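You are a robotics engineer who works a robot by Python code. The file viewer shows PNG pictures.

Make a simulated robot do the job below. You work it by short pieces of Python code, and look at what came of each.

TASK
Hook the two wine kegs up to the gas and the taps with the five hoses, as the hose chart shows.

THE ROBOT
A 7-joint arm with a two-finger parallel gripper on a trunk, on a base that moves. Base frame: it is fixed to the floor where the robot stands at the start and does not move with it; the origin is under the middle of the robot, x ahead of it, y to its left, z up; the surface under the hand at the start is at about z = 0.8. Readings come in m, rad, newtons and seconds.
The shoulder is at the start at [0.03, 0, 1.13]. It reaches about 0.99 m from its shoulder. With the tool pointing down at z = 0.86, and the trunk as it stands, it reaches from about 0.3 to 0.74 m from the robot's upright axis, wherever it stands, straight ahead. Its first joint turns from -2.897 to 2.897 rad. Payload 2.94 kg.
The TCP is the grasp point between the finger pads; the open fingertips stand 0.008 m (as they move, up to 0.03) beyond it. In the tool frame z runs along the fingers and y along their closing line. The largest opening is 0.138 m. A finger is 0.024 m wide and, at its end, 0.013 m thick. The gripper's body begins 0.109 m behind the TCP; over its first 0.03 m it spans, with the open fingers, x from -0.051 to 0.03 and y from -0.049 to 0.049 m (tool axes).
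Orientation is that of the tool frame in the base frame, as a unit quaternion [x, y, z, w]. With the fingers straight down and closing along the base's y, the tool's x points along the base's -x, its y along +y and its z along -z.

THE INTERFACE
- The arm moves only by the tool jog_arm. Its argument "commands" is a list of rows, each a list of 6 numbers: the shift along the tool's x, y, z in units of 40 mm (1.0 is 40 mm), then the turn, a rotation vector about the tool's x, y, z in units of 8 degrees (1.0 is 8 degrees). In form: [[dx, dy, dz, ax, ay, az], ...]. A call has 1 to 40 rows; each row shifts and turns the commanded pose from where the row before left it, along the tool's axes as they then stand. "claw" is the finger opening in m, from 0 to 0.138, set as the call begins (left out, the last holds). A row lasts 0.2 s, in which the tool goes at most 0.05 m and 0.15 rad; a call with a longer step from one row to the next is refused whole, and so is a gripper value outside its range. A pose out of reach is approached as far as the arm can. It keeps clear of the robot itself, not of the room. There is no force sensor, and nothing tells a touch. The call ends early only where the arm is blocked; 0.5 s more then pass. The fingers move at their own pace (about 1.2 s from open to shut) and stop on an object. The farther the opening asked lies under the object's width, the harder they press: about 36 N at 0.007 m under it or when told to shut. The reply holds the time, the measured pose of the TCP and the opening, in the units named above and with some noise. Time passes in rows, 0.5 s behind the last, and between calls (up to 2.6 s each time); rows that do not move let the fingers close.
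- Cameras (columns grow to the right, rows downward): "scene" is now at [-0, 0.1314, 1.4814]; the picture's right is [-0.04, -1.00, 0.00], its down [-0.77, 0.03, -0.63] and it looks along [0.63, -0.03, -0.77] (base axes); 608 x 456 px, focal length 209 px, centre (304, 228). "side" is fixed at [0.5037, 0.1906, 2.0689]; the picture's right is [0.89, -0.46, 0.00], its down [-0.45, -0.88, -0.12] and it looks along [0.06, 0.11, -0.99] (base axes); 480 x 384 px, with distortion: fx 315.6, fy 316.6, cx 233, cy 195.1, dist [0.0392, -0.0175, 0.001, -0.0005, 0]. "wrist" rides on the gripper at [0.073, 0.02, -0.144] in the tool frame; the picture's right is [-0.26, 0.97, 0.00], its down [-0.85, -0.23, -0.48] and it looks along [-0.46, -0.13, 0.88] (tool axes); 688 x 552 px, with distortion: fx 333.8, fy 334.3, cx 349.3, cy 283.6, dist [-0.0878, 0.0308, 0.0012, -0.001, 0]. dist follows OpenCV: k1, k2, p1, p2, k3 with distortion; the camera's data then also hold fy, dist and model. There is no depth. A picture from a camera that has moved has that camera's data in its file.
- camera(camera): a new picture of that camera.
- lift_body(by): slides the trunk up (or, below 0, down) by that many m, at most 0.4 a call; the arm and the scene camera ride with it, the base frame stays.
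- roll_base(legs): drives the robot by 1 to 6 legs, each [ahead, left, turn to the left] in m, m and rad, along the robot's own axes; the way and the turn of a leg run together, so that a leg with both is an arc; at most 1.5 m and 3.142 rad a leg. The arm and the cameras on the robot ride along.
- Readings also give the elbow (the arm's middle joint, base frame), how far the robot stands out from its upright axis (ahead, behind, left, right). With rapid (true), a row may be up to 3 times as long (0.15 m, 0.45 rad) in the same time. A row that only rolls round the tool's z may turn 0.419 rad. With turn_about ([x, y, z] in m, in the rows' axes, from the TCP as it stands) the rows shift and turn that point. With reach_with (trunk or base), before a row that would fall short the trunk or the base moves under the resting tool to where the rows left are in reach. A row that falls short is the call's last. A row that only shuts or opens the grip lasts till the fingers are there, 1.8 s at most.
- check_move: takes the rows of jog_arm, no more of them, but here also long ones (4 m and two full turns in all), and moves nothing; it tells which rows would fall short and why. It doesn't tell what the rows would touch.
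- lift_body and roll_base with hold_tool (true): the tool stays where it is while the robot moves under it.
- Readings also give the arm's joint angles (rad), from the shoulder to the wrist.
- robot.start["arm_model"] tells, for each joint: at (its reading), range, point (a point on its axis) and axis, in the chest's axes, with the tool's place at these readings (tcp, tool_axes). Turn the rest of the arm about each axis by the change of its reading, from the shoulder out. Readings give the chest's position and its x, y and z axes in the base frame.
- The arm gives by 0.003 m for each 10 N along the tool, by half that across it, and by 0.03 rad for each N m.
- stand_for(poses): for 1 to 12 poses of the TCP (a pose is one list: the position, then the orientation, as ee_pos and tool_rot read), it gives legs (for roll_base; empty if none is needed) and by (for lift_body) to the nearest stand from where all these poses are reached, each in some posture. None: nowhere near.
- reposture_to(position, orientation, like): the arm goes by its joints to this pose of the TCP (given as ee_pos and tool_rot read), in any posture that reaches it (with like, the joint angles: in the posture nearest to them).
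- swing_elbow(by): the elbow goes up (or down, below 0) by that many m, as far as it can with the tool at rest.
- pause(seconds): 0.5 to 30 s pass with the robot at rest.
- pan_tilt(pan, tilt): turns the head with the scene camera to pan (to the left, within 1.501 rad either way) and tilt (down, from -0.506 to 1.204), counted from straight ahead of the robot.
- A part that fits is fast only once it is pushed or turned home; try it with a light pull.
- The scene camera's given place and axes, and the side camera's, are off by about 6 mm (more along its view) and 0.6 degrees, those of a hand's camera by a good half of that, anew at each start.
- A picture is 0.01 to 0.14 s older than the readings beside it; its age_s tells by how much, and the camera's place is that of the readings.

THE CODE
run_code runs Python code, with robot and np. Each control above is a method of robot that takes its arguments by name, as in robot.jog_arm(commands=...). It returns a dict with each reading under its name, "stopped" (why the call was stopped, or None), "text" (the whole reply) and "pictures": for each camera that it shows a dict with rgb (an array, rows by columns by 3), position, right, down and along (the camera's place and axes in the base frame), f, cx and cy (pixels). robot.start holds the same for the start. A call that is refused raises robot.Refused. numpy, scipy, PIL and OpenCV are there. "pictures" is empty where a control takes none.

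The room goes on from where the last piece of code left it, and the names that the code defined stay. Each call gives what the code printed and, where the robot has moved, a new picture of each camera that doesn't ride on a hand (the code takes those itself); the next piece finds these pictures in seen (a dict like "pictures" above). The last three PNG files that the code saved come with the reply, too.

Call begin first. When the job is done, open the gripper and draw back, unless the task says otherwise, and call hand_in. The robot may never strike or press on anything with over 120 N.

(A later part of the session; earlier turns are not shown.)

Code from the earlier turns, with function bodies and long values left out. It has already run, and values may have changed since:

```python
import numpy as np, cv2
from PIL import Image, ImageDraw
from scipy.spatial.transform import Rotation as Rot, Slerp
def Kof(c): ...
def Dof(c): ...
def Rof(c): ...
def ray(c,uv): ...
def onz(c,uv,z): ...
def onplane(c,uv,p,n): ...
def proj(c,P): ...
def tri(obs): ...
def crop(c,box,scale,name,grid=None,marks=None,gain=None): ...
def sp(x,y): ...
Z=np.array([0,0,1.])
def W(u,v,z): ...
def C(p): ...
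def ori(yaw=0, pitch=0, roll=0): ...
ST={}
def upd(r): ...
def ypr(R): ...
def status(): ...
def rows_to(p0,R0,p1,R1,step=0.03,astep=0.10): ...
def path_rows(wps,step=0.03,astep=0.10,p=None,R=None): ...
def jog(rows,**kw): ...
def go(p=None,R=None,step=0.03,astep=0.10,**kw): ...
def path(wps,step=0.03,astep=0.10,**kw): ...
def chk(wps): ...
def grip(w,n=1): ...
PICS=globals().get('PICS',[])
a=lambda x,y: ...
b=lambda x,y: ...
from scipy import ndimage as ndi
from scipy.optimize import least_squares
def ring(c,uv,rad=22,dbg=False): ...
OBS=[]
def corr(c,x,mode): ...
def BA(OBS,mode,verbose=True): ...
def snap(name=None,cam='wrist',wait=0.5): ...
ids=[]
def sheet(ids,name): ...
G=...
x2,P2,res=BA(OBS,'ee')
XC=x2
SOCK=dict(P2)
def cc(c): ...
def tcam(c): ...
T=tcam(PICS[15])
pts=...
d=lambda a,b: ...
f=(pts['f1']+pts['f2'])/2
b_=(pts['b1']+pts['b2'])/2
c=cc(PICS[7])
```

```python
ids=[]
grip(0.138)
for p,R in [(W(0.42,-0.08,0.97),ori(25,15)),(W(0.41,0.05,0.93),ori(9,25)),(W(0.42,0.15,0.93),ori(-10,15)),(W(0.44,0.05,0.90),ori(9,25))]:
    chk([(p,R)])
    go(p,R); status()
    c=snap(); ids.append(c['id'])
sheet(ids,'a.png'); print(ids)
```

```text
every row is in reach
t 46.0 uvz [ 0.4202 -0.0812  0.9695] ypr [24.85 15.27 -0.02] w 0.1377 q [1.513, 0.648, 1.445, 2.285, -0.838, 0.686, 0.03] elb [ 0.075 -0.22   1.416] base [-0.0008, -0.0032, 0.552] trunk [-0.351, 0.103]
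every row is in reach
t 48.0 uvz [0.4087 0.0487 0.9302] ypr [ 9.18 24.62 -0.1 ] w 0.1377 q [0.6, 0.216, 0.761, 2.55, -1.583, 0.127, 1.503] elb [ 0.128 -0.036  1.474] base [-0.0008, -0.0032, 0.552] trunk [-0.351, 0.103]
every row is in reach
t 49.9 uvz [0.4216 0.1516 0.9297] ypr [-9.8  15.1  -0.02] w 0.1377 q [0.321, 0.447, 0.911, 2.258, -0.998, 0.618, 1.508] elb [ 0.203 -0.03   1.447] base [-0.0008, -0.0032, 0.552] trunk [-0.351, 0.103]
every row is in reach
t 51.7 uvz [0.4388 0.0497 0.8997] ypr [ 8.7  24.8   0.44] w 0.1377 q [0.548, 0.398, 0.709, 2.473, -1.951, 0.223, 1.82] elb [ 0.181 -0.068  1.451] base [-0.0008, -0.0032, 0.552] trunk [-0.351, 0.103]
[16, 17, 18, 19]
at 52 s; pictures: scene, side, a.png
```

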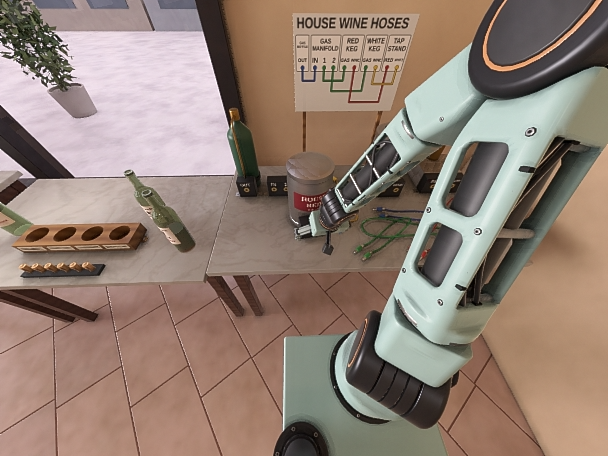

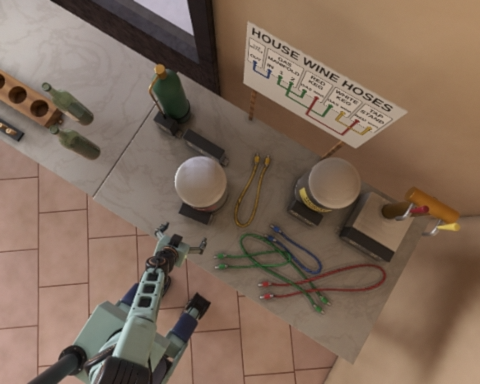

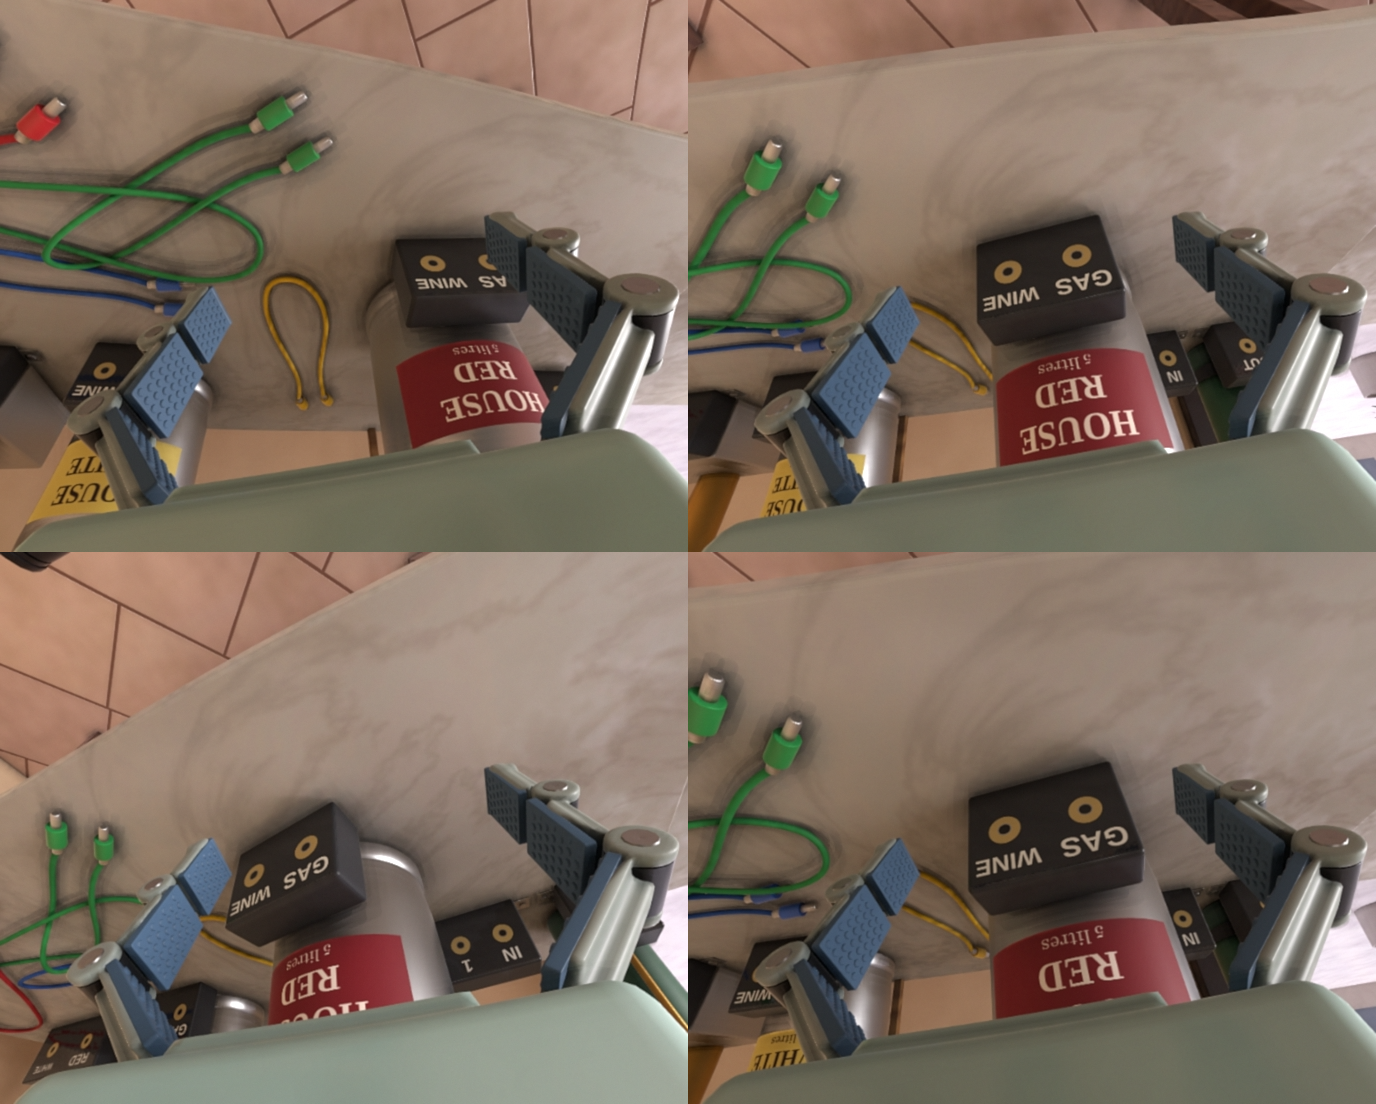

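```python
G={16:{'RW':(432,263)},17:{'RW':(320,272),'RG':(388,255)},18:{'RW':(254,324),'RG':(306,295),'IN':(503,381),'1':(461,393)},19:{'RW':(316,277),'RG':(397,257)}}
for i,d in G.items():
    for n,uv in d.items():
        p,e=ring(PICS[i],uv); OBS.append((i,n,p))
x1,P1,res=BA(OBS,'cam')
x2,P2,res=BA(OBS,'ee'); print(res.T.round(1)[:,-9:])
XC=x2; SOCK=dict(P2); RED0=(SOCK['RG'].copy(),SOCK['RW'].copy())
d=C(SOCK['RG']-SOCK['RW']); print('yaw',np.degrees(np.arctan2(-d[0],d[1])),np.linalg.norm(d))
for n,obs in {'br':[(17,(410,214)),(18,(333,250)),(19,(422,210))],'bl':[(17,(289,245)),(16,(396,239)),(19,(281,246))],'tl back':[(17,(301,345)),(16,(408,327)),(18,(259,394)),(19,(301,363))],'tr back':[(17,(437,317)),(18,(364,349)),(19,(455,330))],'tr front':[(17,(436,287)),(19,(453,295)),(18,(333,325))]}.items():
    P,e=tri([(cc(PICS[i]),p) for i,p in obs]); print(n,C(P),e)
for uv in [(100,75),(340,37),(600,15)]: print('edge',C(onz(cc(PICS[17]),uv,0.802)))
# keg rim on the table
pts=np.array([C(onz(cc(PICS[8]),uv,0.812)) for uv in [(30,33),(75,72),(110,118),(130,165),(128,200)]]+[C(onz(cc(PICS[16]),uv,0.812)) for uv in [(366,310),(375,292),(390,283)]]+[C(onz(cc(PICS[5]),uv,0.812)) for uv in [(20,136),(80,165),(135,215),(153,270)]])
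s=least_squares(lambda x:np.hypot(pts[:,0]-x[0],pts[:,1]-x[1])-x[2],[.62,.07,.08]); print('keg',s.x,s.fun.round(4))
r=upd(robot.roll_base(legs=[[-0.18,0,0]],hold_tool=True)); status()
```

```text
cam rms 0.48865795238128956 x [ 0.0024 -0.0019  0.0012  0.0002  0.0032  0.0023] sd [0.0005 0.0008 0.0006 0.0011 0.0011 0.0009]
   1 [0.7402 0.1736 0.8449]
   2 [0.7389 0.1194 0.8459]
   IN [0.7413 0.2279 0.8445]
   OUT [0.7433 0.353  0.8441]
   RG [0.49   0.0886 0.8433]
   RW [0.498  0.0289 0.8439]
   TR [ 0.7233 -0.5081  0.8515]
   TW [ 0.7286 -0.6016  0.8454]
   WG [ 0.7134 -0.2692  0.8441]
   WW [ 0.7121 -0.3295  0.8438]
ee rms 0.42308920694565477 x [-0.0004  0.0009  0.0007  0.0003  0.0076  0.004 ] sd [0.0005 0.0007 0.0005 0.0009 0.001  0.0008]
   1 [0.7427 0.1722 0.8467]
   2 [0.7425 0.1166 0.8458]
   IN [0.7438 0.2273 0.8469]
   OUT [0.7459 0.3519 0.8465]
   RG [0.4924 0.0868 0.8466]
   RW [0.5009 0.0272 0.8468]
   TR [ 0.7289 -0.5113  0.8498]
   TW [ 0.7286 -0.6006  0.8488]
   WG [ 0.7146 -0.2714  0.8476]
   WW [ 0.7143 -0.3315  0.8469]
[[ 0.5  0.3  0.3 -0.4 -0.1 -0.1 -0.3 -0.5 -0.4]
 [ 0.2  0.2  0.4 -0.8 -0.8 -0.4 -0.7  0.1  0.3]]
yaw 8.095965294491814 0.060151266241399465
br [0.4901 0.1156 0.8035] [array([0.8, 1.3]), array([-0.2, -1.1]), array([-1.1, -0.1])]
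bl [ 0.5071 -0.0004  0.803 ] [array([ 0.2, -0.2]), array([0.1, 0.3]), array([-0.4, -0. ])]
tl back [0.5471 0.0047 0.8899] [array([4.3, 0.4]), array([-1.8,  0. ]), array([-2.2, -0.3]), array([-0.8, -0. ])]
tr back [0.5279 0.1207 0.8921] [array([0.4, 1.1]), array([-0.1, -1.4]), array([-0.5,  0.2])]
tr front [0.4867 0.1134 0.8909] [array([-1.1,  2.4]), array([0.6, 3.2]), array([-0.3, -5.3])]
edge [ 0.3448 -0.0802  0.802 ]
edge [0.3436 0.0644 0.802 ]
edge [0.3464 0.2257 0.802 ]
keg [0.6216 0.0727 0.089 ] [ 0.0003 -0.0015 -0.003  -0.0014 -0.0005 -0.0031  0.003   0.0005 -0.0006  0.0008  0.0043  0.0011]
t 56.4 uvz [0.436  0.0491 0.9003] ypr [ 8.81 24.79  0.42] w 0.1377 q [0.482, 0.75, 0.717, 1.871, -1.136, 0.426, 0.833] elb [ 0.094 -0.101  1.377] base [-0.1543, -0.0983, 0.549] trunk [-0.35, 0.104]
at 56 s; pictures: scene, side
```

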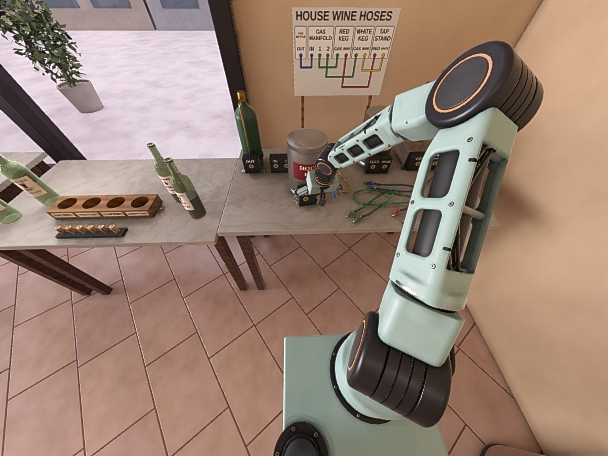

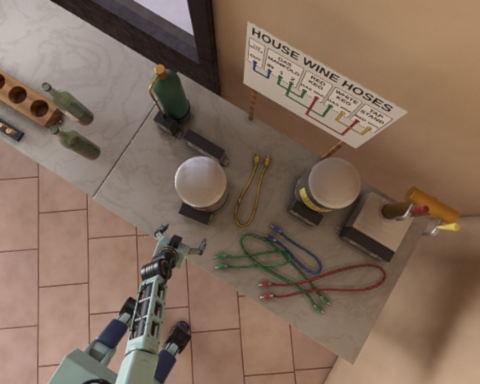

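```python
KY=8.1; kd=W(np.cos(np.radians(KY)),np.sin(np.radians(KY)),0)
kc=(RED0[0]+RED0[1])/2
pg=kc+kd*0.024; pg[2]=0.847
Rk=ori(KY,35)
chk([(pg-Rk[:,2]*0.07,Rk),(pg,Rk),(pg-kd*0.135,Rk)])
go(pg-Rk[:,2]*0.07,Rk); status()
c=snap('a.png')
for n in ['RG','RW']:
    p,e=ring(c,proj(cc(c),SOCK[n])); P=onz(cc(c),p,0.8467); print(n,p-proj(cc(c),SOCK[n]),ST['R'].T@(P-ST['p']))
```

```text
every row is in reach
t 57.4 uvz [0.4796 0.0548 0.9053] ypr [ 7.96 34.94  0.08] w 0.1377 q [0.274, 0.712, 0.447, 1.864, -1.604, 0.194, 1.381] elb [ 0.101 -0.058  1.38 ] base [-0.1543, -0.0983, 0.549] trunk [-0.35, 0.104]
RG [-0.2834  0.3597] [0.0197 0.03   0.0577]
RW [-0.3969  0.4613] [ 0.0192 -0.0303  0.0579]
at 58 s; pictures: scene, side, a.png
```

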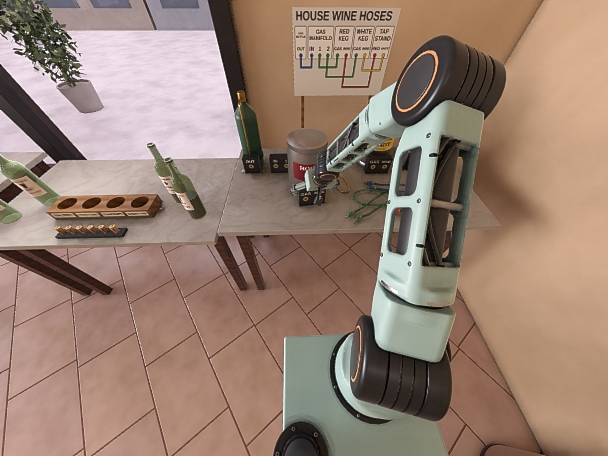

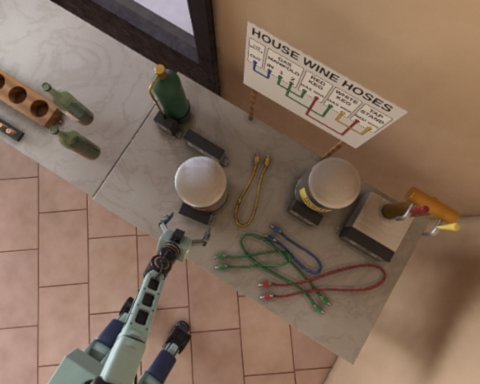

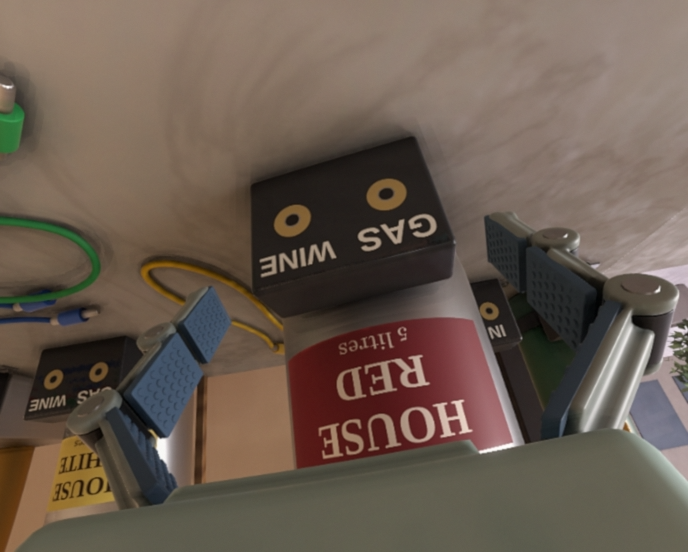

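```python
upd(robot.swing_elbow(by=-0.07)); status()
Rk=ori(KY,31)
go(pg,Rk,step=0.015); status()
grip(0.10,2); status()
c=snap('a.png'); p0=ST['p'].copy()
go(p0-kd*0.03,None,step=0.005); status(); print(ST['err'])
c=snap('b.png')
```

```text
t 59.3 uvz [0.4786 0.0539 0.9041] ypr [ 7.81 35.01 -0.02] w 0.1377 q [0.663, 0.977, 1.014, 1.862, -1.777, 0.593, 1.253] elb [ 0.106 -0.167  1.314] base [-0.1543, -0.0983, 0.549] trunk [-0.35, 0.104]
err (array([ 0.0037,  0.0022, -0.0002]), array([-0.188 , -0.0582, -0.0157]))
t 60.7 uvz [0.5241 0.0626 0.8468] ypr [ 8.21 31.06  0.15] w 0.1377 q [0.539, 1.147, 0.948, 1.614, -1.649, 0.614, 1.042] elb [ 0.151 -0.151  1.257] base [-0.1543, -0.0983, 0.549] trunk [-0.35, 0.104]
t 61.6 uvz [0.5222 0.0601 0.8478] ypr [ 8.12 30.94 -0.16] w 0.1203 q [0.539, 1.147, 0.946, 1.614, -1.649, 0.616, 1.042] elb [ 0.151 -0.151  1.257] base [-0.1543, -0.0983, 0.549] trunk [-0.35, 0.104]
err (array([ 0.0063,  0.0028, -0.001 ]), array([-0.3033, -0.9624, -0.1077]))
t 63.6 uvz [0.4988 0.0587 0.8468] ypr [ 8.37 31.91  0.04] w 0.1203 q [0.581, 1.103, 0.944, 1.737, -1.768, 0.595, 1.185] elb [ 0.139 -0.157  1.275] base [-0.1545, -0.0985, 0.549] trunk [-0.35, 0.104]
(array([ 0.0063,  0.0028, -0.001 ]), array([-0.3033, -0.9624, -0.1077]))
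at 64 s; pictures: scene, side, a.png, b.png
```

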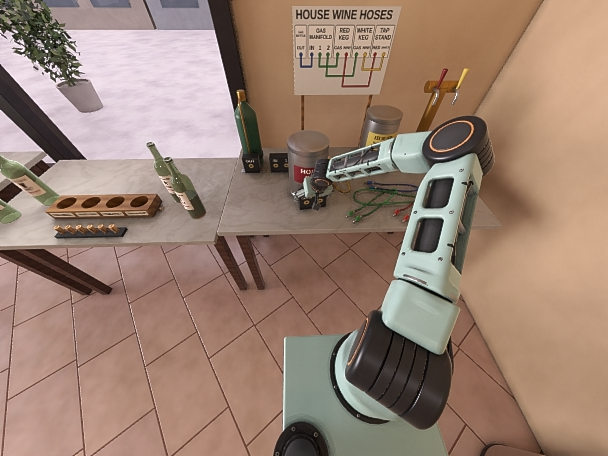

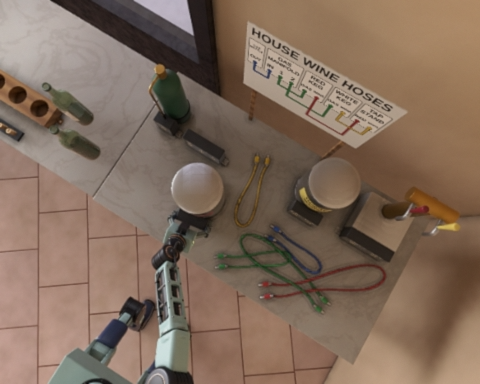

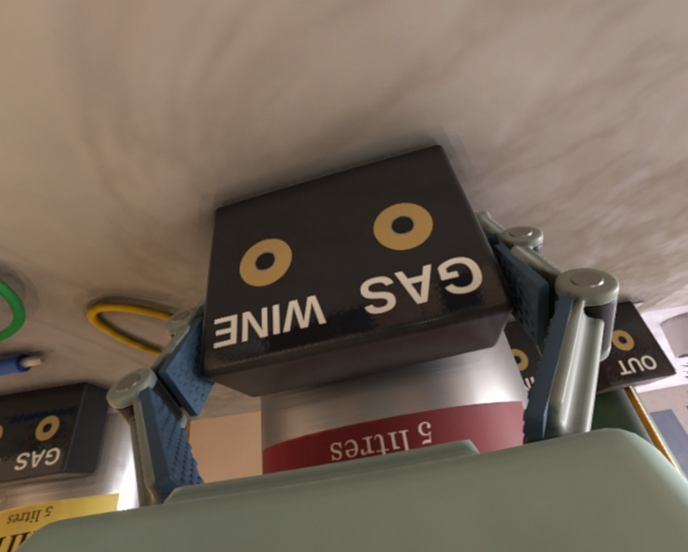

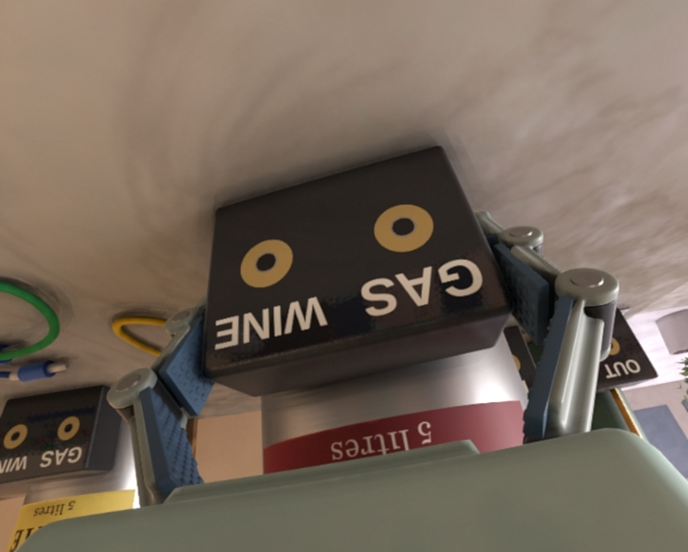

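```python
go(ST['p']-kd*0.108,None,step=0.006); status(); print(ST['err'])
go(ST['p']+kd*0.004,None,step=0.006); status(); print(ST['err'])
c=snap('a.png')
grip(0.138,2)
go(ST['p']-ST['R'][:,2]*0.075,None,step=0.015); status()
c=snap('b.png')
for n in ['RG','RW']:
    p,e=ring(c,proj(cc(c),SOCK[n]-kd*0.128)); P=onz(cc(c),p,0.8467); print(n,C(P),e)
```

```text
t 68.1 uvz [0.3918 0.0427 0.8469] ypr [ 8.47 31.65 -0.01] w 0.1203 q [0.764, 1.005, 1.004, 2.128, -2.065, 0.642, 1.527] elb [ 0.09  -0.197  1.306] base [-0.1543, -0.0983, 0.549] trunk [-0.35, 0.104]
(array([-0.0002, -0.0006,  0.0001]), array([-0.1054,  0.2177, -0.0819]))
err (array([-0.0039, -0.0006,  0.    ]), array([0.247 , 0.0946, 0.0828]))
t 68.6 uvz [0.3918 0.0427 0.8469] ypr [ 8.27 31.56 -0.18] w 0.1203 q [0.759, 1.005, 1.0, 2.122, -2.053, 0.639, 1.518] elb [ 0.093 -0.198  1.305] base [-0.1544, -0.0984, 0.549] trunk [-0.35, 0.104]
(array([-0.0039, -0.0006,  0.    ]), array([0.247 , 0.0946, 0.0828]))
t 71.3 uvz [0.3501 0.0349 0.9133] ypr [ 8.28 31.45 -0.14] w 0.1377 q [0.897, 0.791, 1.129, 2.265, -1.864, 0.576, 1.456] elb [ 0.036 -0.188  1.374] base [-0.1543, -0.0983, 0.549] trunk [-0.35, 0.104]
RG [0.3607 0.0682 0.8467] (27.797115325927734, 38.55864715576172, 77.11723327636719, np.float64(1.0142642318159762))
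RW [0.3697 0.0087 0.8467] (26.614513397216797, 37.74928283691406, 62.118404388427734, np.float64(1.0141648773357055))
at 72 s; pictures: scene, side, a.png, b.png
```

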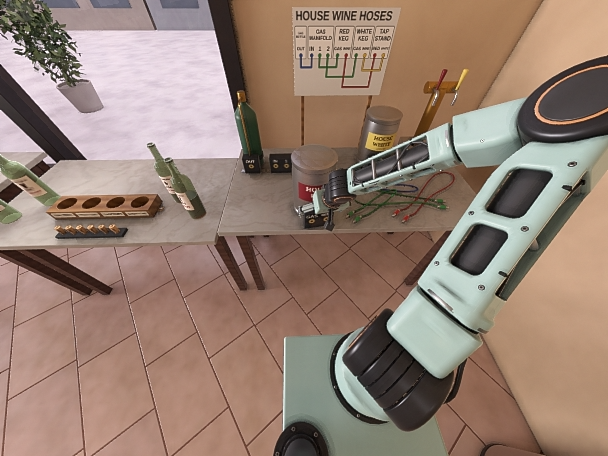

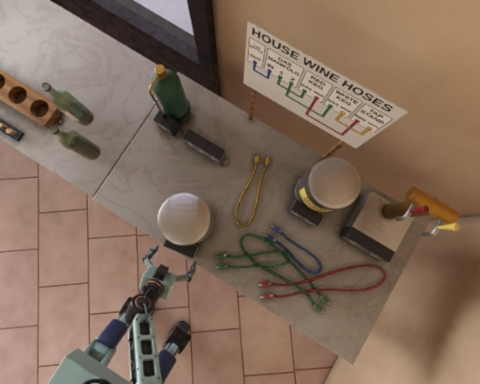

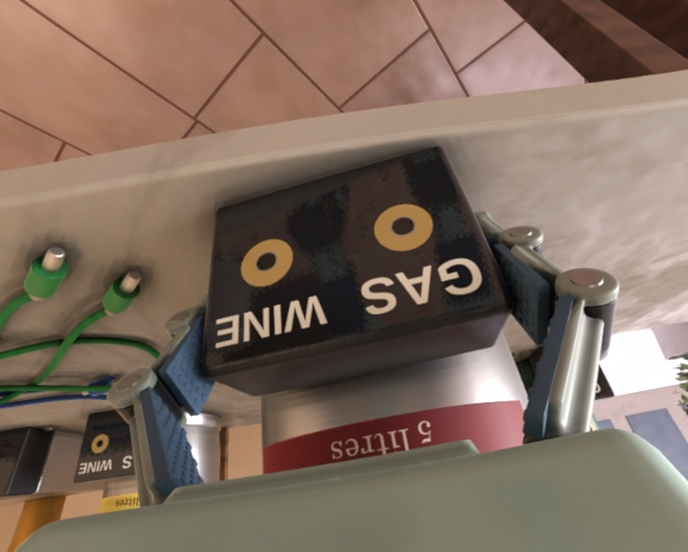

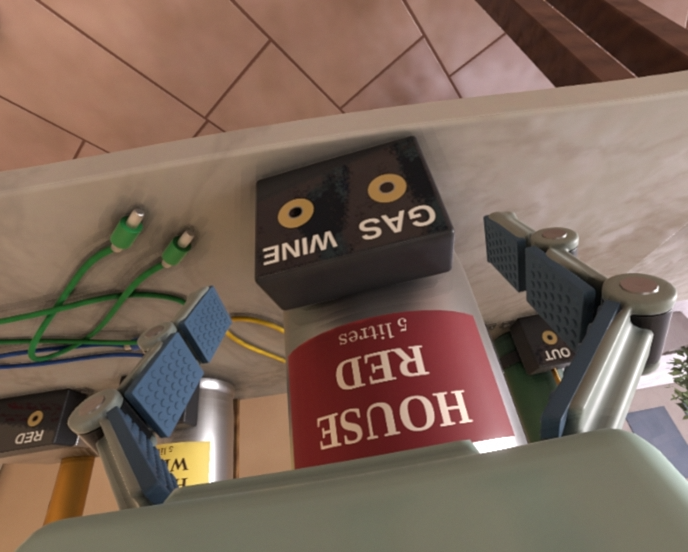

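```python
path([(W(0.32,0.03,0.98),ori(8,25)),(W(0.32,-0.05,1.14),ori(0,10)),(W(0.40,-0.35,1.10),ori(-30,0))]); status()
def base_to(u,v,hold=True):
    x,y,h=ST['r']['robot x, y, heading']; d=W(u,v,0)-np.array([x,y,0])
    a=d[0]*np.cos(h)+d[1]*np.sin(h); l=-d[0]*np.sin(h)+d[1]*np.cos(h)
    r=upd(robot.roll_base(legs=[[float(a),float(l),0.0]],hold_tool=hold)); status(); print('base uv',C([*r['robot x, y, heading'][:2],0]),r['stands out'])
    return r
base_to(0.06,-0.15)
go(W(0.455,-0.52,0.93),ori(-90,0)); status()
c=snap('a.png')
```

```text
t 76.2 uvz [ 0.4001 -0.3496  1.1001] ypr [-29.95  -0.46  -0.11] w 0.1377 q [0.824, 1.08, 1.114, 0.565, -0.937, 1.772, 0.204] elb [ 0.09  -0.219  1.285] base [-0.1543, -0.0983, 0.549] trunk [-0.35, 0.104]
t 82.2 uvz [ 0.3951 -0.3548  1.0988] ypr [-30.18  -0.35  -0.34] w 0.1377 q [1.904, 0.595, 1.744, 1.99, -0.609, 1.326, 0.562] elb [ 0.051 -0.347  1.434] base [0.1255, -0.0983, 0.544] trunk [-0.35, 0.103]
base uv [ 0.0546 -0.1498  0.    ] [0.395, 0.283, 0.283, 0.286]
t 84.9 uvz [ 0.4547 -0.5196  0.9313] ypr [-89.8   -0.15  -0.21] w 0.1377 q [1.422, 0.845, 0.956, 1.665, -0.777, 1.061, 1.342] elb [ 0.156 -0.425  1.354] base [0.1254, -0.0983, 0.544] trunk [-0.35, 0.103]
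at 85 s; pictures: scene, side, a.png
```

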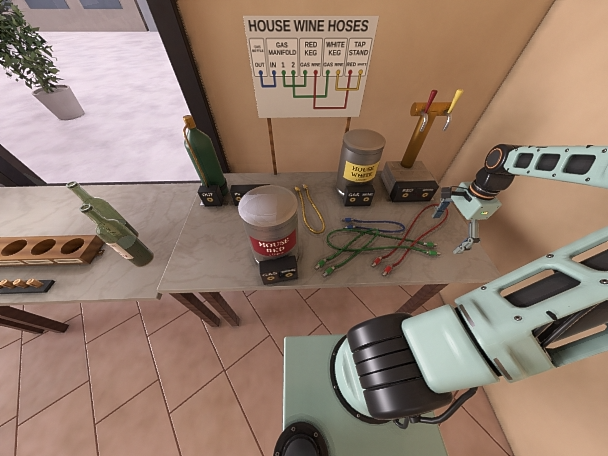

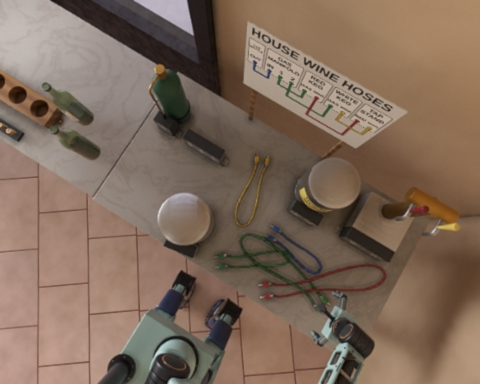

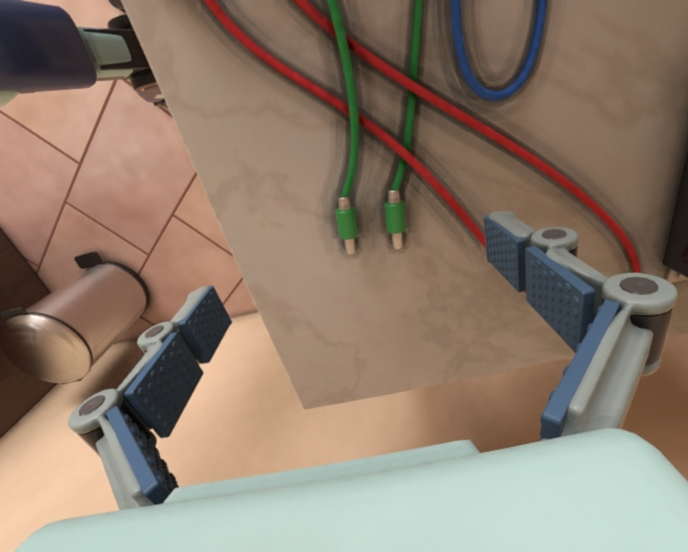

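```python
lib4 = r'''
from scipy.optimize import minimize
ZT=0.8017; RB=0.009; LB=0.025; LN=0.016; RN=0.0045; LF=0.011; RF=0.0055
def rays(c,uv):
    p=cv2.undistortPointsIter(np.array(uv,float).reshape(-1,1,2),Kof(c),Dof(c),None,None,(3,20,1e-9))[:,0]
    d=np.c_[p,np.ones(len(p))]@Rof(c).T; return d/np.linalg.norm(d,axis=1)[:,None]
def hitcyl(o,D,P,a,s0,s1,r):
    w=o-P; wa=w@a; Da=D@a; wp=w-wa*a; Dp=D-np.outer(Da,a)
    A=(Dp**2).sum(1);B=Dp@wp;Cc=wp@wp-r*r;disc=B*B-A*Cc
    sq=np.sqrt(np.maximum(disc,0)); t0=(-B-sq)/A;t1=(-B+sq)/A
    Da=np.where(abs(Da)<1e-9,1e-9,Da); ta=(s0-wa)/Da;tb=(s1-wa)/Da
    lo=np.maximum(t0,np.minimum(ta,tb));hi=np.minimum(t1,np.maximum(ta,tb))
    return np.where((disc>0)&(lo<hi),lo,np.inf)
def chroma(rgb,col):
    x=rgb.astype(float); R,G,B=x[...,0],x[...,1],x[...,2]; s=R+G+B+30
    return {'g':(G-R)/s,'r':(R-G)/s,'b':(B-R)/s,'y':(G-B)/s}[col]
def axis(yaw,pit=0):
    y,p=np.radians(yaw),np.radians(pit); return W(np.cos(y)*np.cos(p),np.sin(y)*np.cos(p),np.sin(p))
def outline(c,P,a):
    e1=np.cross(a,[0.3,0.2,0.9]);e1/=np.linalg.norm(e1);e2=np.cross(a,e1);t=np.linspace(0,2*np.pi,40)
    ci=np.outer(np.cos(t),e1)+np.outer(np.sin(t),e2); out=[]
    for s0,s1,r in [(-LB/2,LB/2,RB),(LB/2,LB/2+LN,RN),(-LB/2-LF,-LB/2,RF)]:
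        q=proj(c,np.r_[P+a*s0+ci*r,P+a*s1+ci*r]); out.append(cv2.convexHull(q.astype(np.float32))[:,0])
    return out
def show(c,cen,half,name,polys=(),marks=None,grid=10,size=900,gain=None):
    box=[int(cen[0])-half,int(cen[1])-half,int(cen[0])+half,int(cen[1])+half]; sc=size/(2*half)
    im=crop(c,box,sc,None,grid=grid,marks=marks,gain=gain); d=ImageDraw.Draw(im)
    for q in polys:
        q=(np.array(q)-box[:2]+.5)*sc; d.line([tuple(x) for x in q]+[tuple(q[0])],fill=(255,255,255))
    if name: im.save(name)
    return im
def fitplug(c,P0,yaw0,col,name=None,free=False,z=None):
    c=cc(c); z=ZT+RB if z is None else z
    P0=np.array(P0,float); P0[2]=z
    for it in range(2):
        uv=proj(c,P0); dist=np.linalg.norm(P0-c['position']); h=int(0.028/dist*334)+2
        x0,y0=int(uv[0])-h,int(uv[1])-h
        im=np.array(Image.fromarray(c['rgb']).crop((x0,y0,x0+2*h,y0+2*h)))
        s=chroma(im,col); bg=np.percentile(s,35); fg=np.percentile(s[h//2:3*h//2,h//2:3*h//2],85)
        m=np.clip(((s-bg)/(fg-bg)-0.2)/0.6,0,1)
        k=3; gx,gy=np.meshgrid(x0+(np.arange(2*h*k)+.5)/k-.5,y0+(np.arange(2*h*k)+.5)/k-.5)
        D=rays(c,np.c_[gx.ravel(),gy.ravel()]); o=np.array(c['position'])
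        def unpack(x):
            return P0+W(x[0],x[1],x[3] if free else 0)*0.001,axis(yaw0+x[2]*3,x[4]*3 if free else 0)
        def f(x):
            P,a=unpack(x)
            tb=hitcyl(o,D,P,a,-LB/2,LB/2,RB);tn=hitcyl(o,D,P,a,LB/2,LB/2+LN,RN);tf=hitcyl(o,D,P,a,-LB/2-LF,-LB/2,RF)
            M=((tb<np.inf)&(tb<=tn)&(tb<=tf)).reshape(2*h,k,2*h,k).mean((1,3))
            return ((ndi.gaussian_filter(M,0.7)-m)**2).sum()
        n=5 if free else 3
        r=minimize(f,np.zeros(n),method='Nelder-Mead',options=dict(initial_simplex=np.r_[np.zeros((1,n)),np.eye(n)*(3 if it==0 else 1.5)],xatol=0.03,fatol=0.01,maxfev=400))
        P,a=unpack(r.x); P0=P.copy(); yaw0=yaw0+r.x[2]*3
        if free: break
    print('plug',C(P),'yaw %.1f'%yaw0,'pit %.1f'%np.degrees(np.arcsin(a[2])),'loss %.1f'%r.fun,'in tool',c['R'].T@(P-c['p']))
    if name: show(c,proj(c,P),int(h*1.8),name,outline(c,P,a),size=700)
    return P,yaw0
def rel(d=(0,0,0),rv=(0,0,0),step=0.01,astep=0.05,**kw):
    # d: shift in world axes, rv: turn in world axes (rad)
    R=ST['R']; return jog(rows_to(np.zeros(3),R,np.array(d,float),Rot.from_rotvec(rv).as_matrix()@R,step,astep),**kw)
'''
open('lib4.py','w').write(lib4); exec(lib4)
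c=PICS[-1]
print('bin',C(onz(cc(c),(115,300),0.0)),C(onz(cc(c),(45,345),0.35)),'corner',C(onz(cc(c),(304,408),ZT)),'wall',C(onz(cc(c),(250,312),0)))
P,yw=fitplug(c,onz(cc(c),(347,223),0.811),-100,'g','a.png')
P_,yw_=fitplug(c,onz(cc(c),(396,218),0.811),-100,'g','b.png')
```

```text
bin [-0.5685 -0.845   0.    ] [-0.5254 -0.7932  0.35  ] corner [ 0.3423 -0.7391  0.8017] wall [-0.0733 -1.0343  0.    ]
plug [ 0.4512 -0.53    0.8107] yaw -98.2 pit 0.0 loss 163.0 in tool [-0.0103 -0.0031  0.1205]
plug [ 0.4906 -0.5352  0.8107] yaw -97.8 pit 0.0 loss 155.7 in tool [-0.0156  0.0363  0.1204]
at 85 s; pictures: a.png, b.png
```

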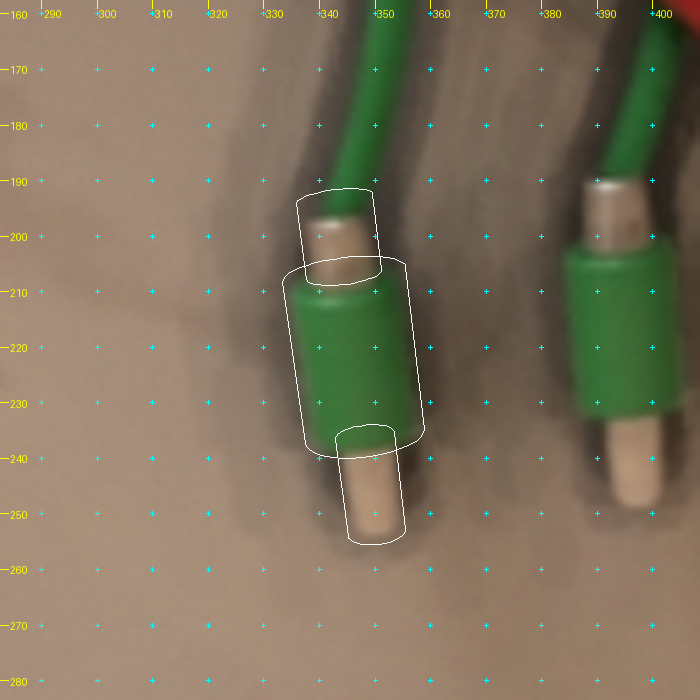

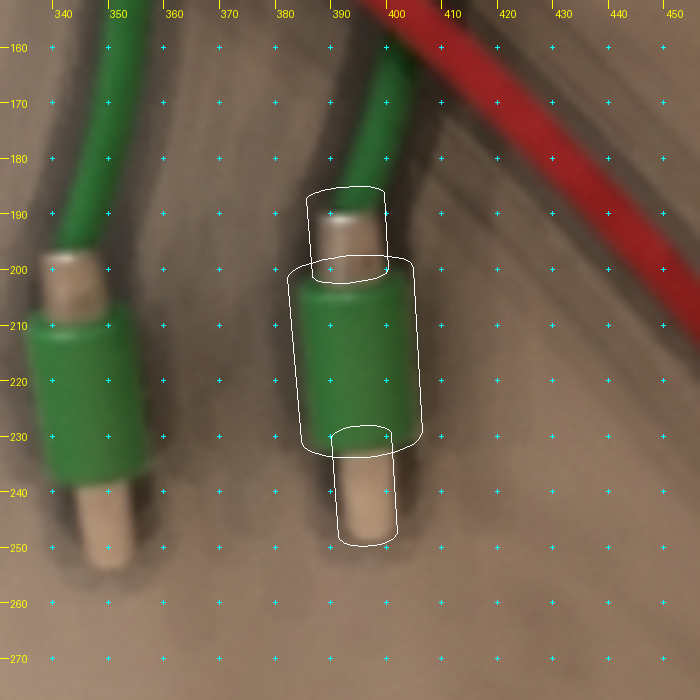

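```python
grip(0.05)
go(W(0.451,-0.53,0.87),ori(-98,0)); status(); c1=snap()
go(W(0.461,-0.50,0.865),ori(-40,25)); status(); c2=snap()
for c,n in [(c1,'a.png'),(c2,'b.png')]:
    show(c,proj(cc(c),W(0.465,-0.532,0.81)),75,n,size=1050)
crop(PICS[14],(100,50,230,200),7,'c.png',grid=10)
```

```text
t 87.6 uvz [ 0.4519 -0.5315  0.8695] ypr [-97.98  -0.1   -0.06] w 0.0498 q [1.377, 0.93, 0.85, 1.663, -0.833, 0.949, 1.492] elb [ 0.166 -0.44   1.327] base [0.1254, -0.0983, 0.544] trunk [-0.35, 0.103]
t 90.6 uvz [ 0.4617 -0.4996  0.8658] ypr [-40.06  25.1    0.29] w 0.0498 q [1.41, 0.731, 0.771, 2.15, -1.703, 0.394, 1.415] elb [ 0.149 -0.399  1.382] base [0.1254, -0.0983, 0.544] trunk [-0.35, 0.103]
at 91 s; pictures: scene, side, a.png, b.png, c.png
```

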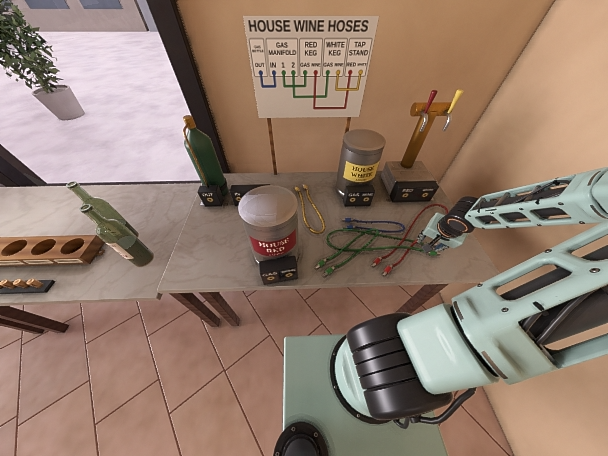

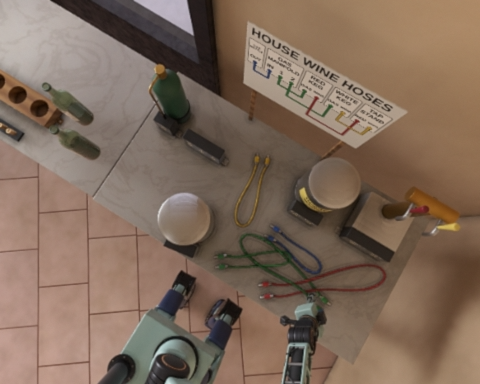

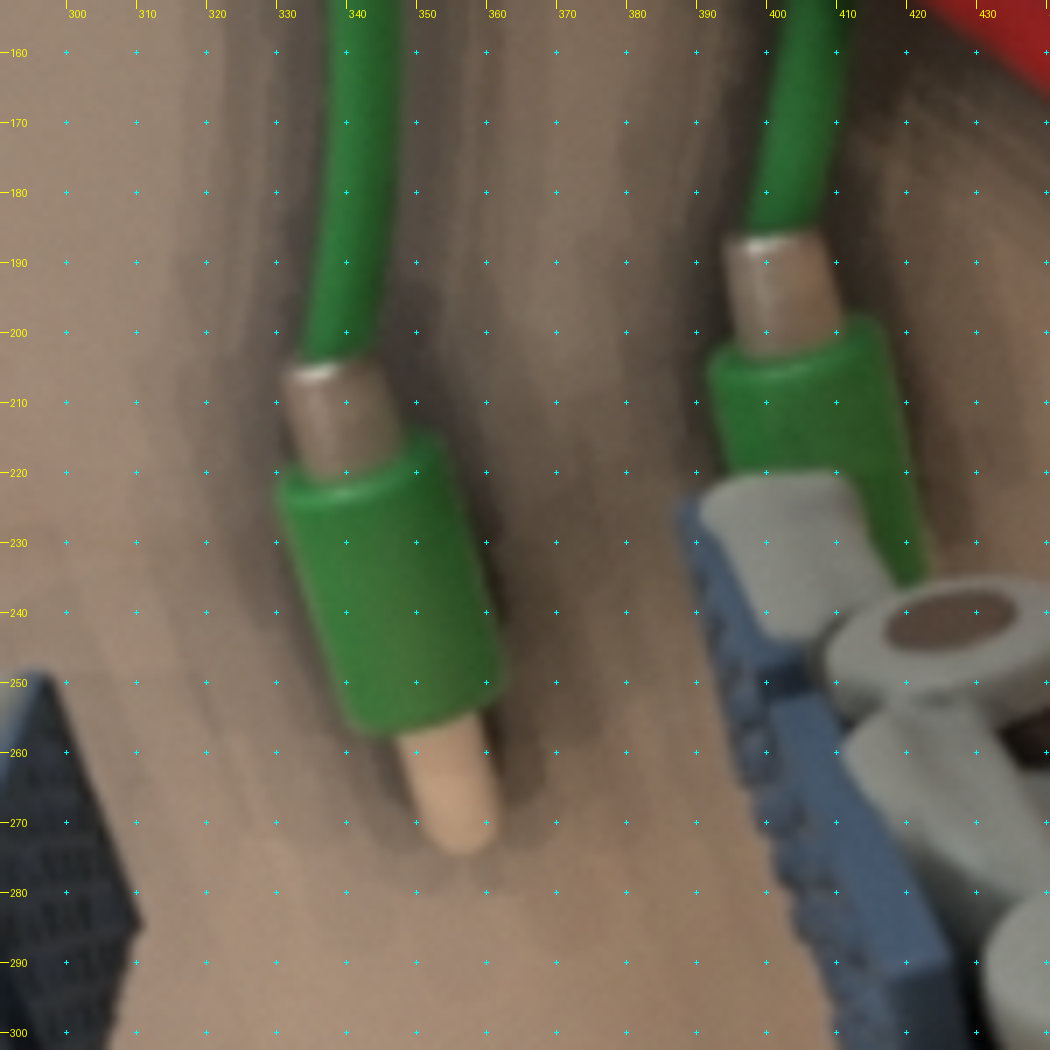

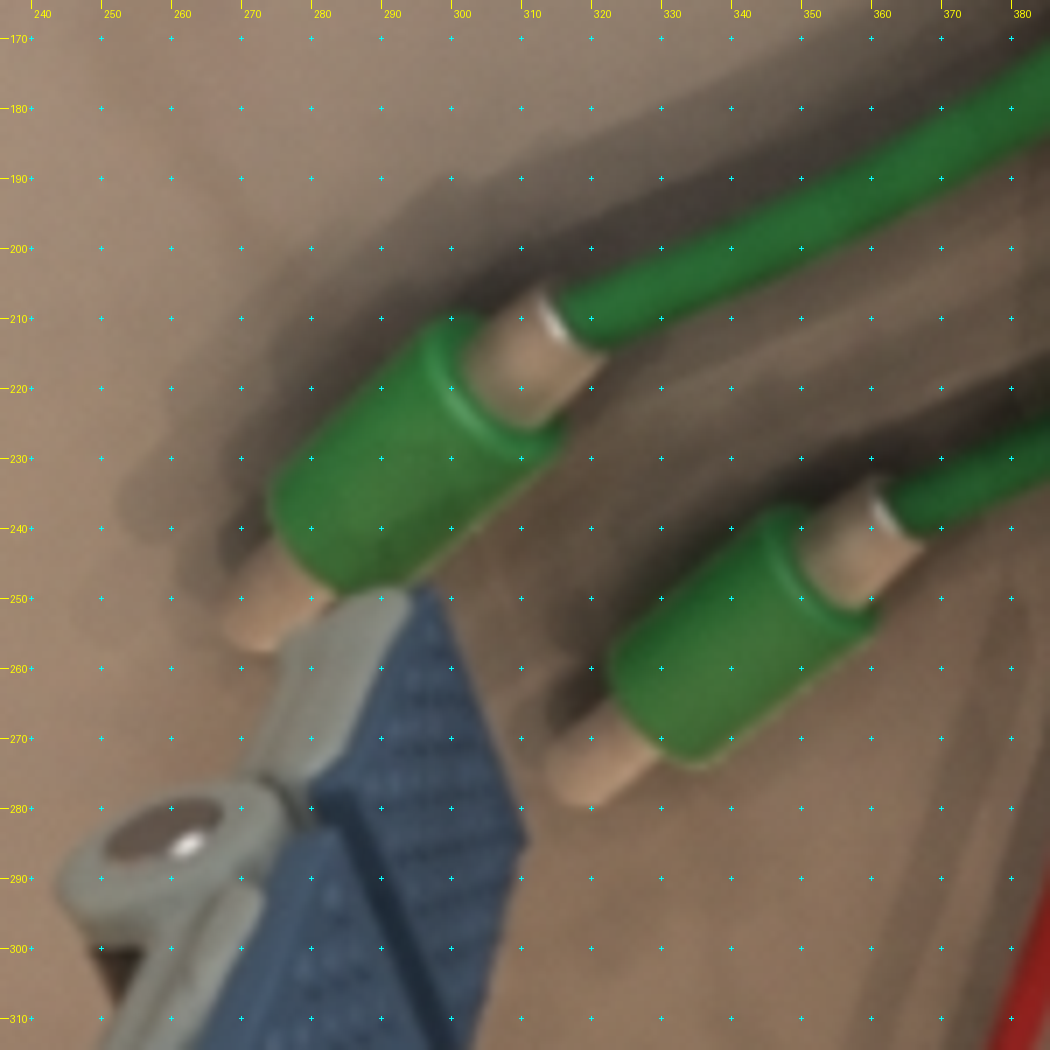

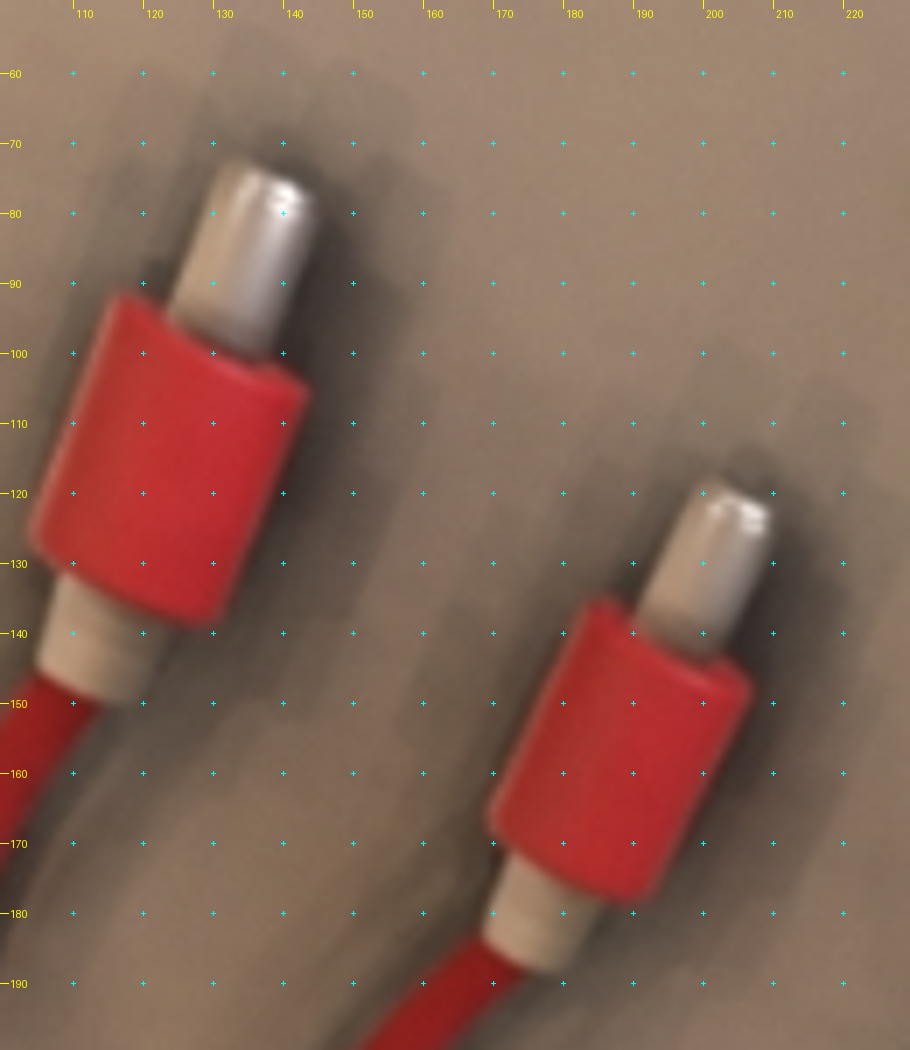

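```python
c0=PICS[c1['id']-1]
Pm,e=tri([(cc(c0),(346.6,222.8)),(cc(c1),(346,235.5)),(cc(c2),(294.7,229.3))]); print(C(Pm),e)
Pt,e=tri([(cc(c0),(350,250.5)),(cc(c1),(356,269)),(cc(c2),(273,252.5))]); print(C(Pt),e,np.linalg.norm(Pt-Pm))
Pf,e=tri([(cc(c0),(343,197)),(cc(c1),(338,205)),(cc(c2),(317.5,210.5))]); print(C(Pf),e,np.linalg.norm(Pf-Pm))
d=np.linalg.norm(Pm-cc(c1)['position']); print('dia',np.hypot(354.5-329.7,215.5-222)/334*d, 'nose',np.hypot(358.8-347.2,254.5-257.7)/334*d)
RB=0.008; LB=0.022; LN=0.015; RN=0.004; LF=0.010; RF=0.005
P,yw=fitplug(c1,Pm,-98,'g','a.png')
P,yw=fitplug(c2,Pm,-98,'g','b.png')
P,yw=fitplug(PICS[14],onz(cc(PICS[14]),(123,115),0.81),130,'r','c.png')
```

```text
[ 0.4513 -0.5315  0.8082] [array([ 0.3, -0.5]), array([ 0.1, -0.8]), array([-1.4,  0.8])]
[ 0.4481 -0.5555  0.8099] [array([ 0.6, -0.6]), array([-0.2, -0.7]), array([-1.5,  0.8])] 0.024331310845097532
[ 0.4547 -0.51    0.8102] [array([0.9, 0. ]), array([-0.8, -1.6]), array([-1.6,  0.8])] 0.02182228003140698
dia 0.016757067000604132 nose 0.00786509141181608
plug [ 0.4516 -0.5311  0.8097] yaw -97.8 pit 0.0 loss 163.8 in tool [ 0.0002 -0.0003  0.0597]
plug [ 0.4514 -0.5293  0.8097] yaw -101.6 pit 0.0 loss 611.8 in tool [ 0.0137 -0.0297  0.0553]
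plug [ 0.391  -0.3393  0.8097] yaw 129.1 pit 0.0 loss 47.1 in tool [ 0.1078 -0.1207  0.0917]
at 91 s; pictures: a.png, b.png, c.png
```

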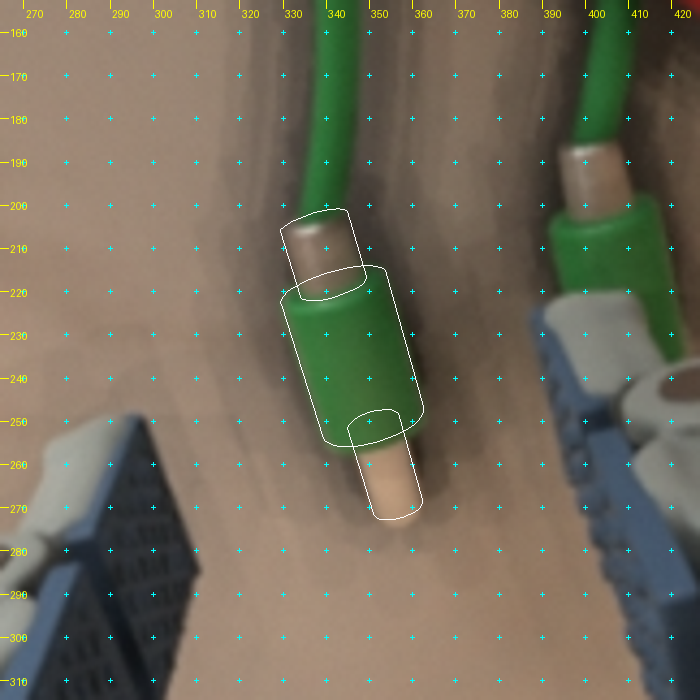

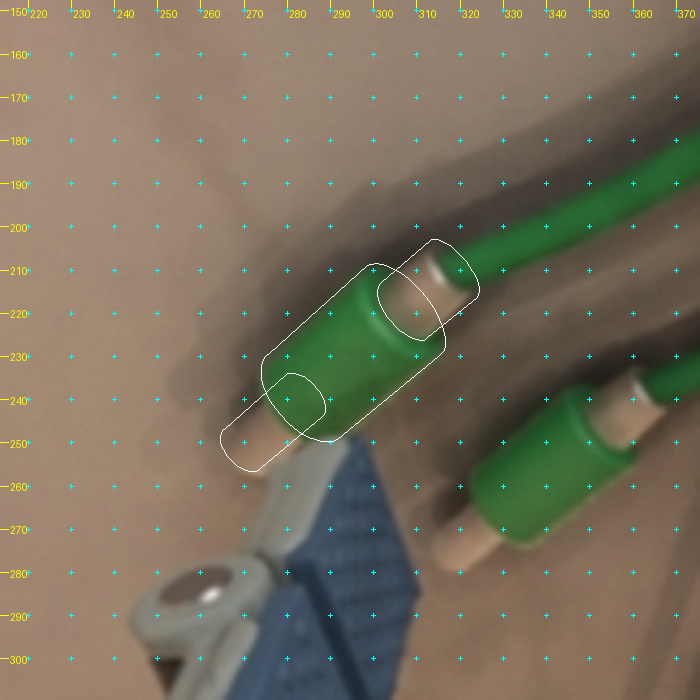

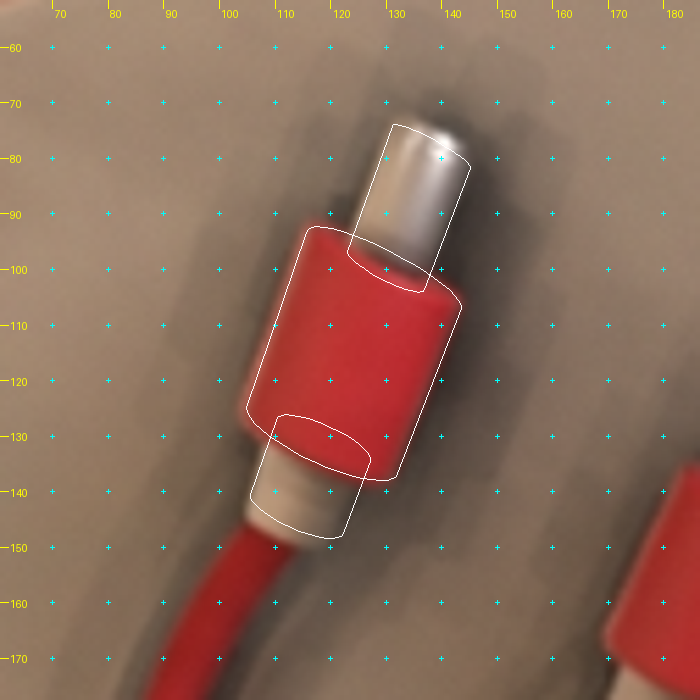

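```python
LB=0.0235; ZT=0.8012
def grasp_pose(P,yaw,pitch,back=0.0035,clear=0.0015):
    R=ori(yaw,pitch); a=axis(yaw); s,co=np.sin(np.radians(pitch)),np.cos(np.radians(pitch))
    # tip centre: front corner of the tip stays 'back' behind the body's front, lowest corner 'clear' above the table
    tip=np.array(P)+a*(LB/2-back-0.012*co); tip[2]=P[2]-RB+clear+0.012*abs(s)
    return tip-R[:,2]*0.028,R
P=W(0.4514,-0.5312,ZT+RB); yw=-98
pg,Rg=grasp_pose(P,yw,0); print(C(pg))
grip(0.028)
go(pg+Z*0.025,Rg); status(); c=snap()
P,yw=fitplug(c,P,yw,'g','a.png')
```

```text
[ 0.4519 -0.5275  0.8307]
t 94.5 uvz [ 0.4518 -0.5271  0.8559] ypr [-97.91   0.03   0.16] w 0.0279 q [1.361, 0.937, 0.822, 1.681, -0.841, 0.913, 1.504] elb [ 0.17  -0.44   1.324] base [0.1254, -0.0983, 0.544] trunk [-0.35, 0.103]
plug [ 0.4518 -0.531   0.8092] yaw -97.7 pit 0.0 loss 232.5 in tool [-0.0034  0.      0.0466]
at 95 s; pictures: scene, side, a.png
```

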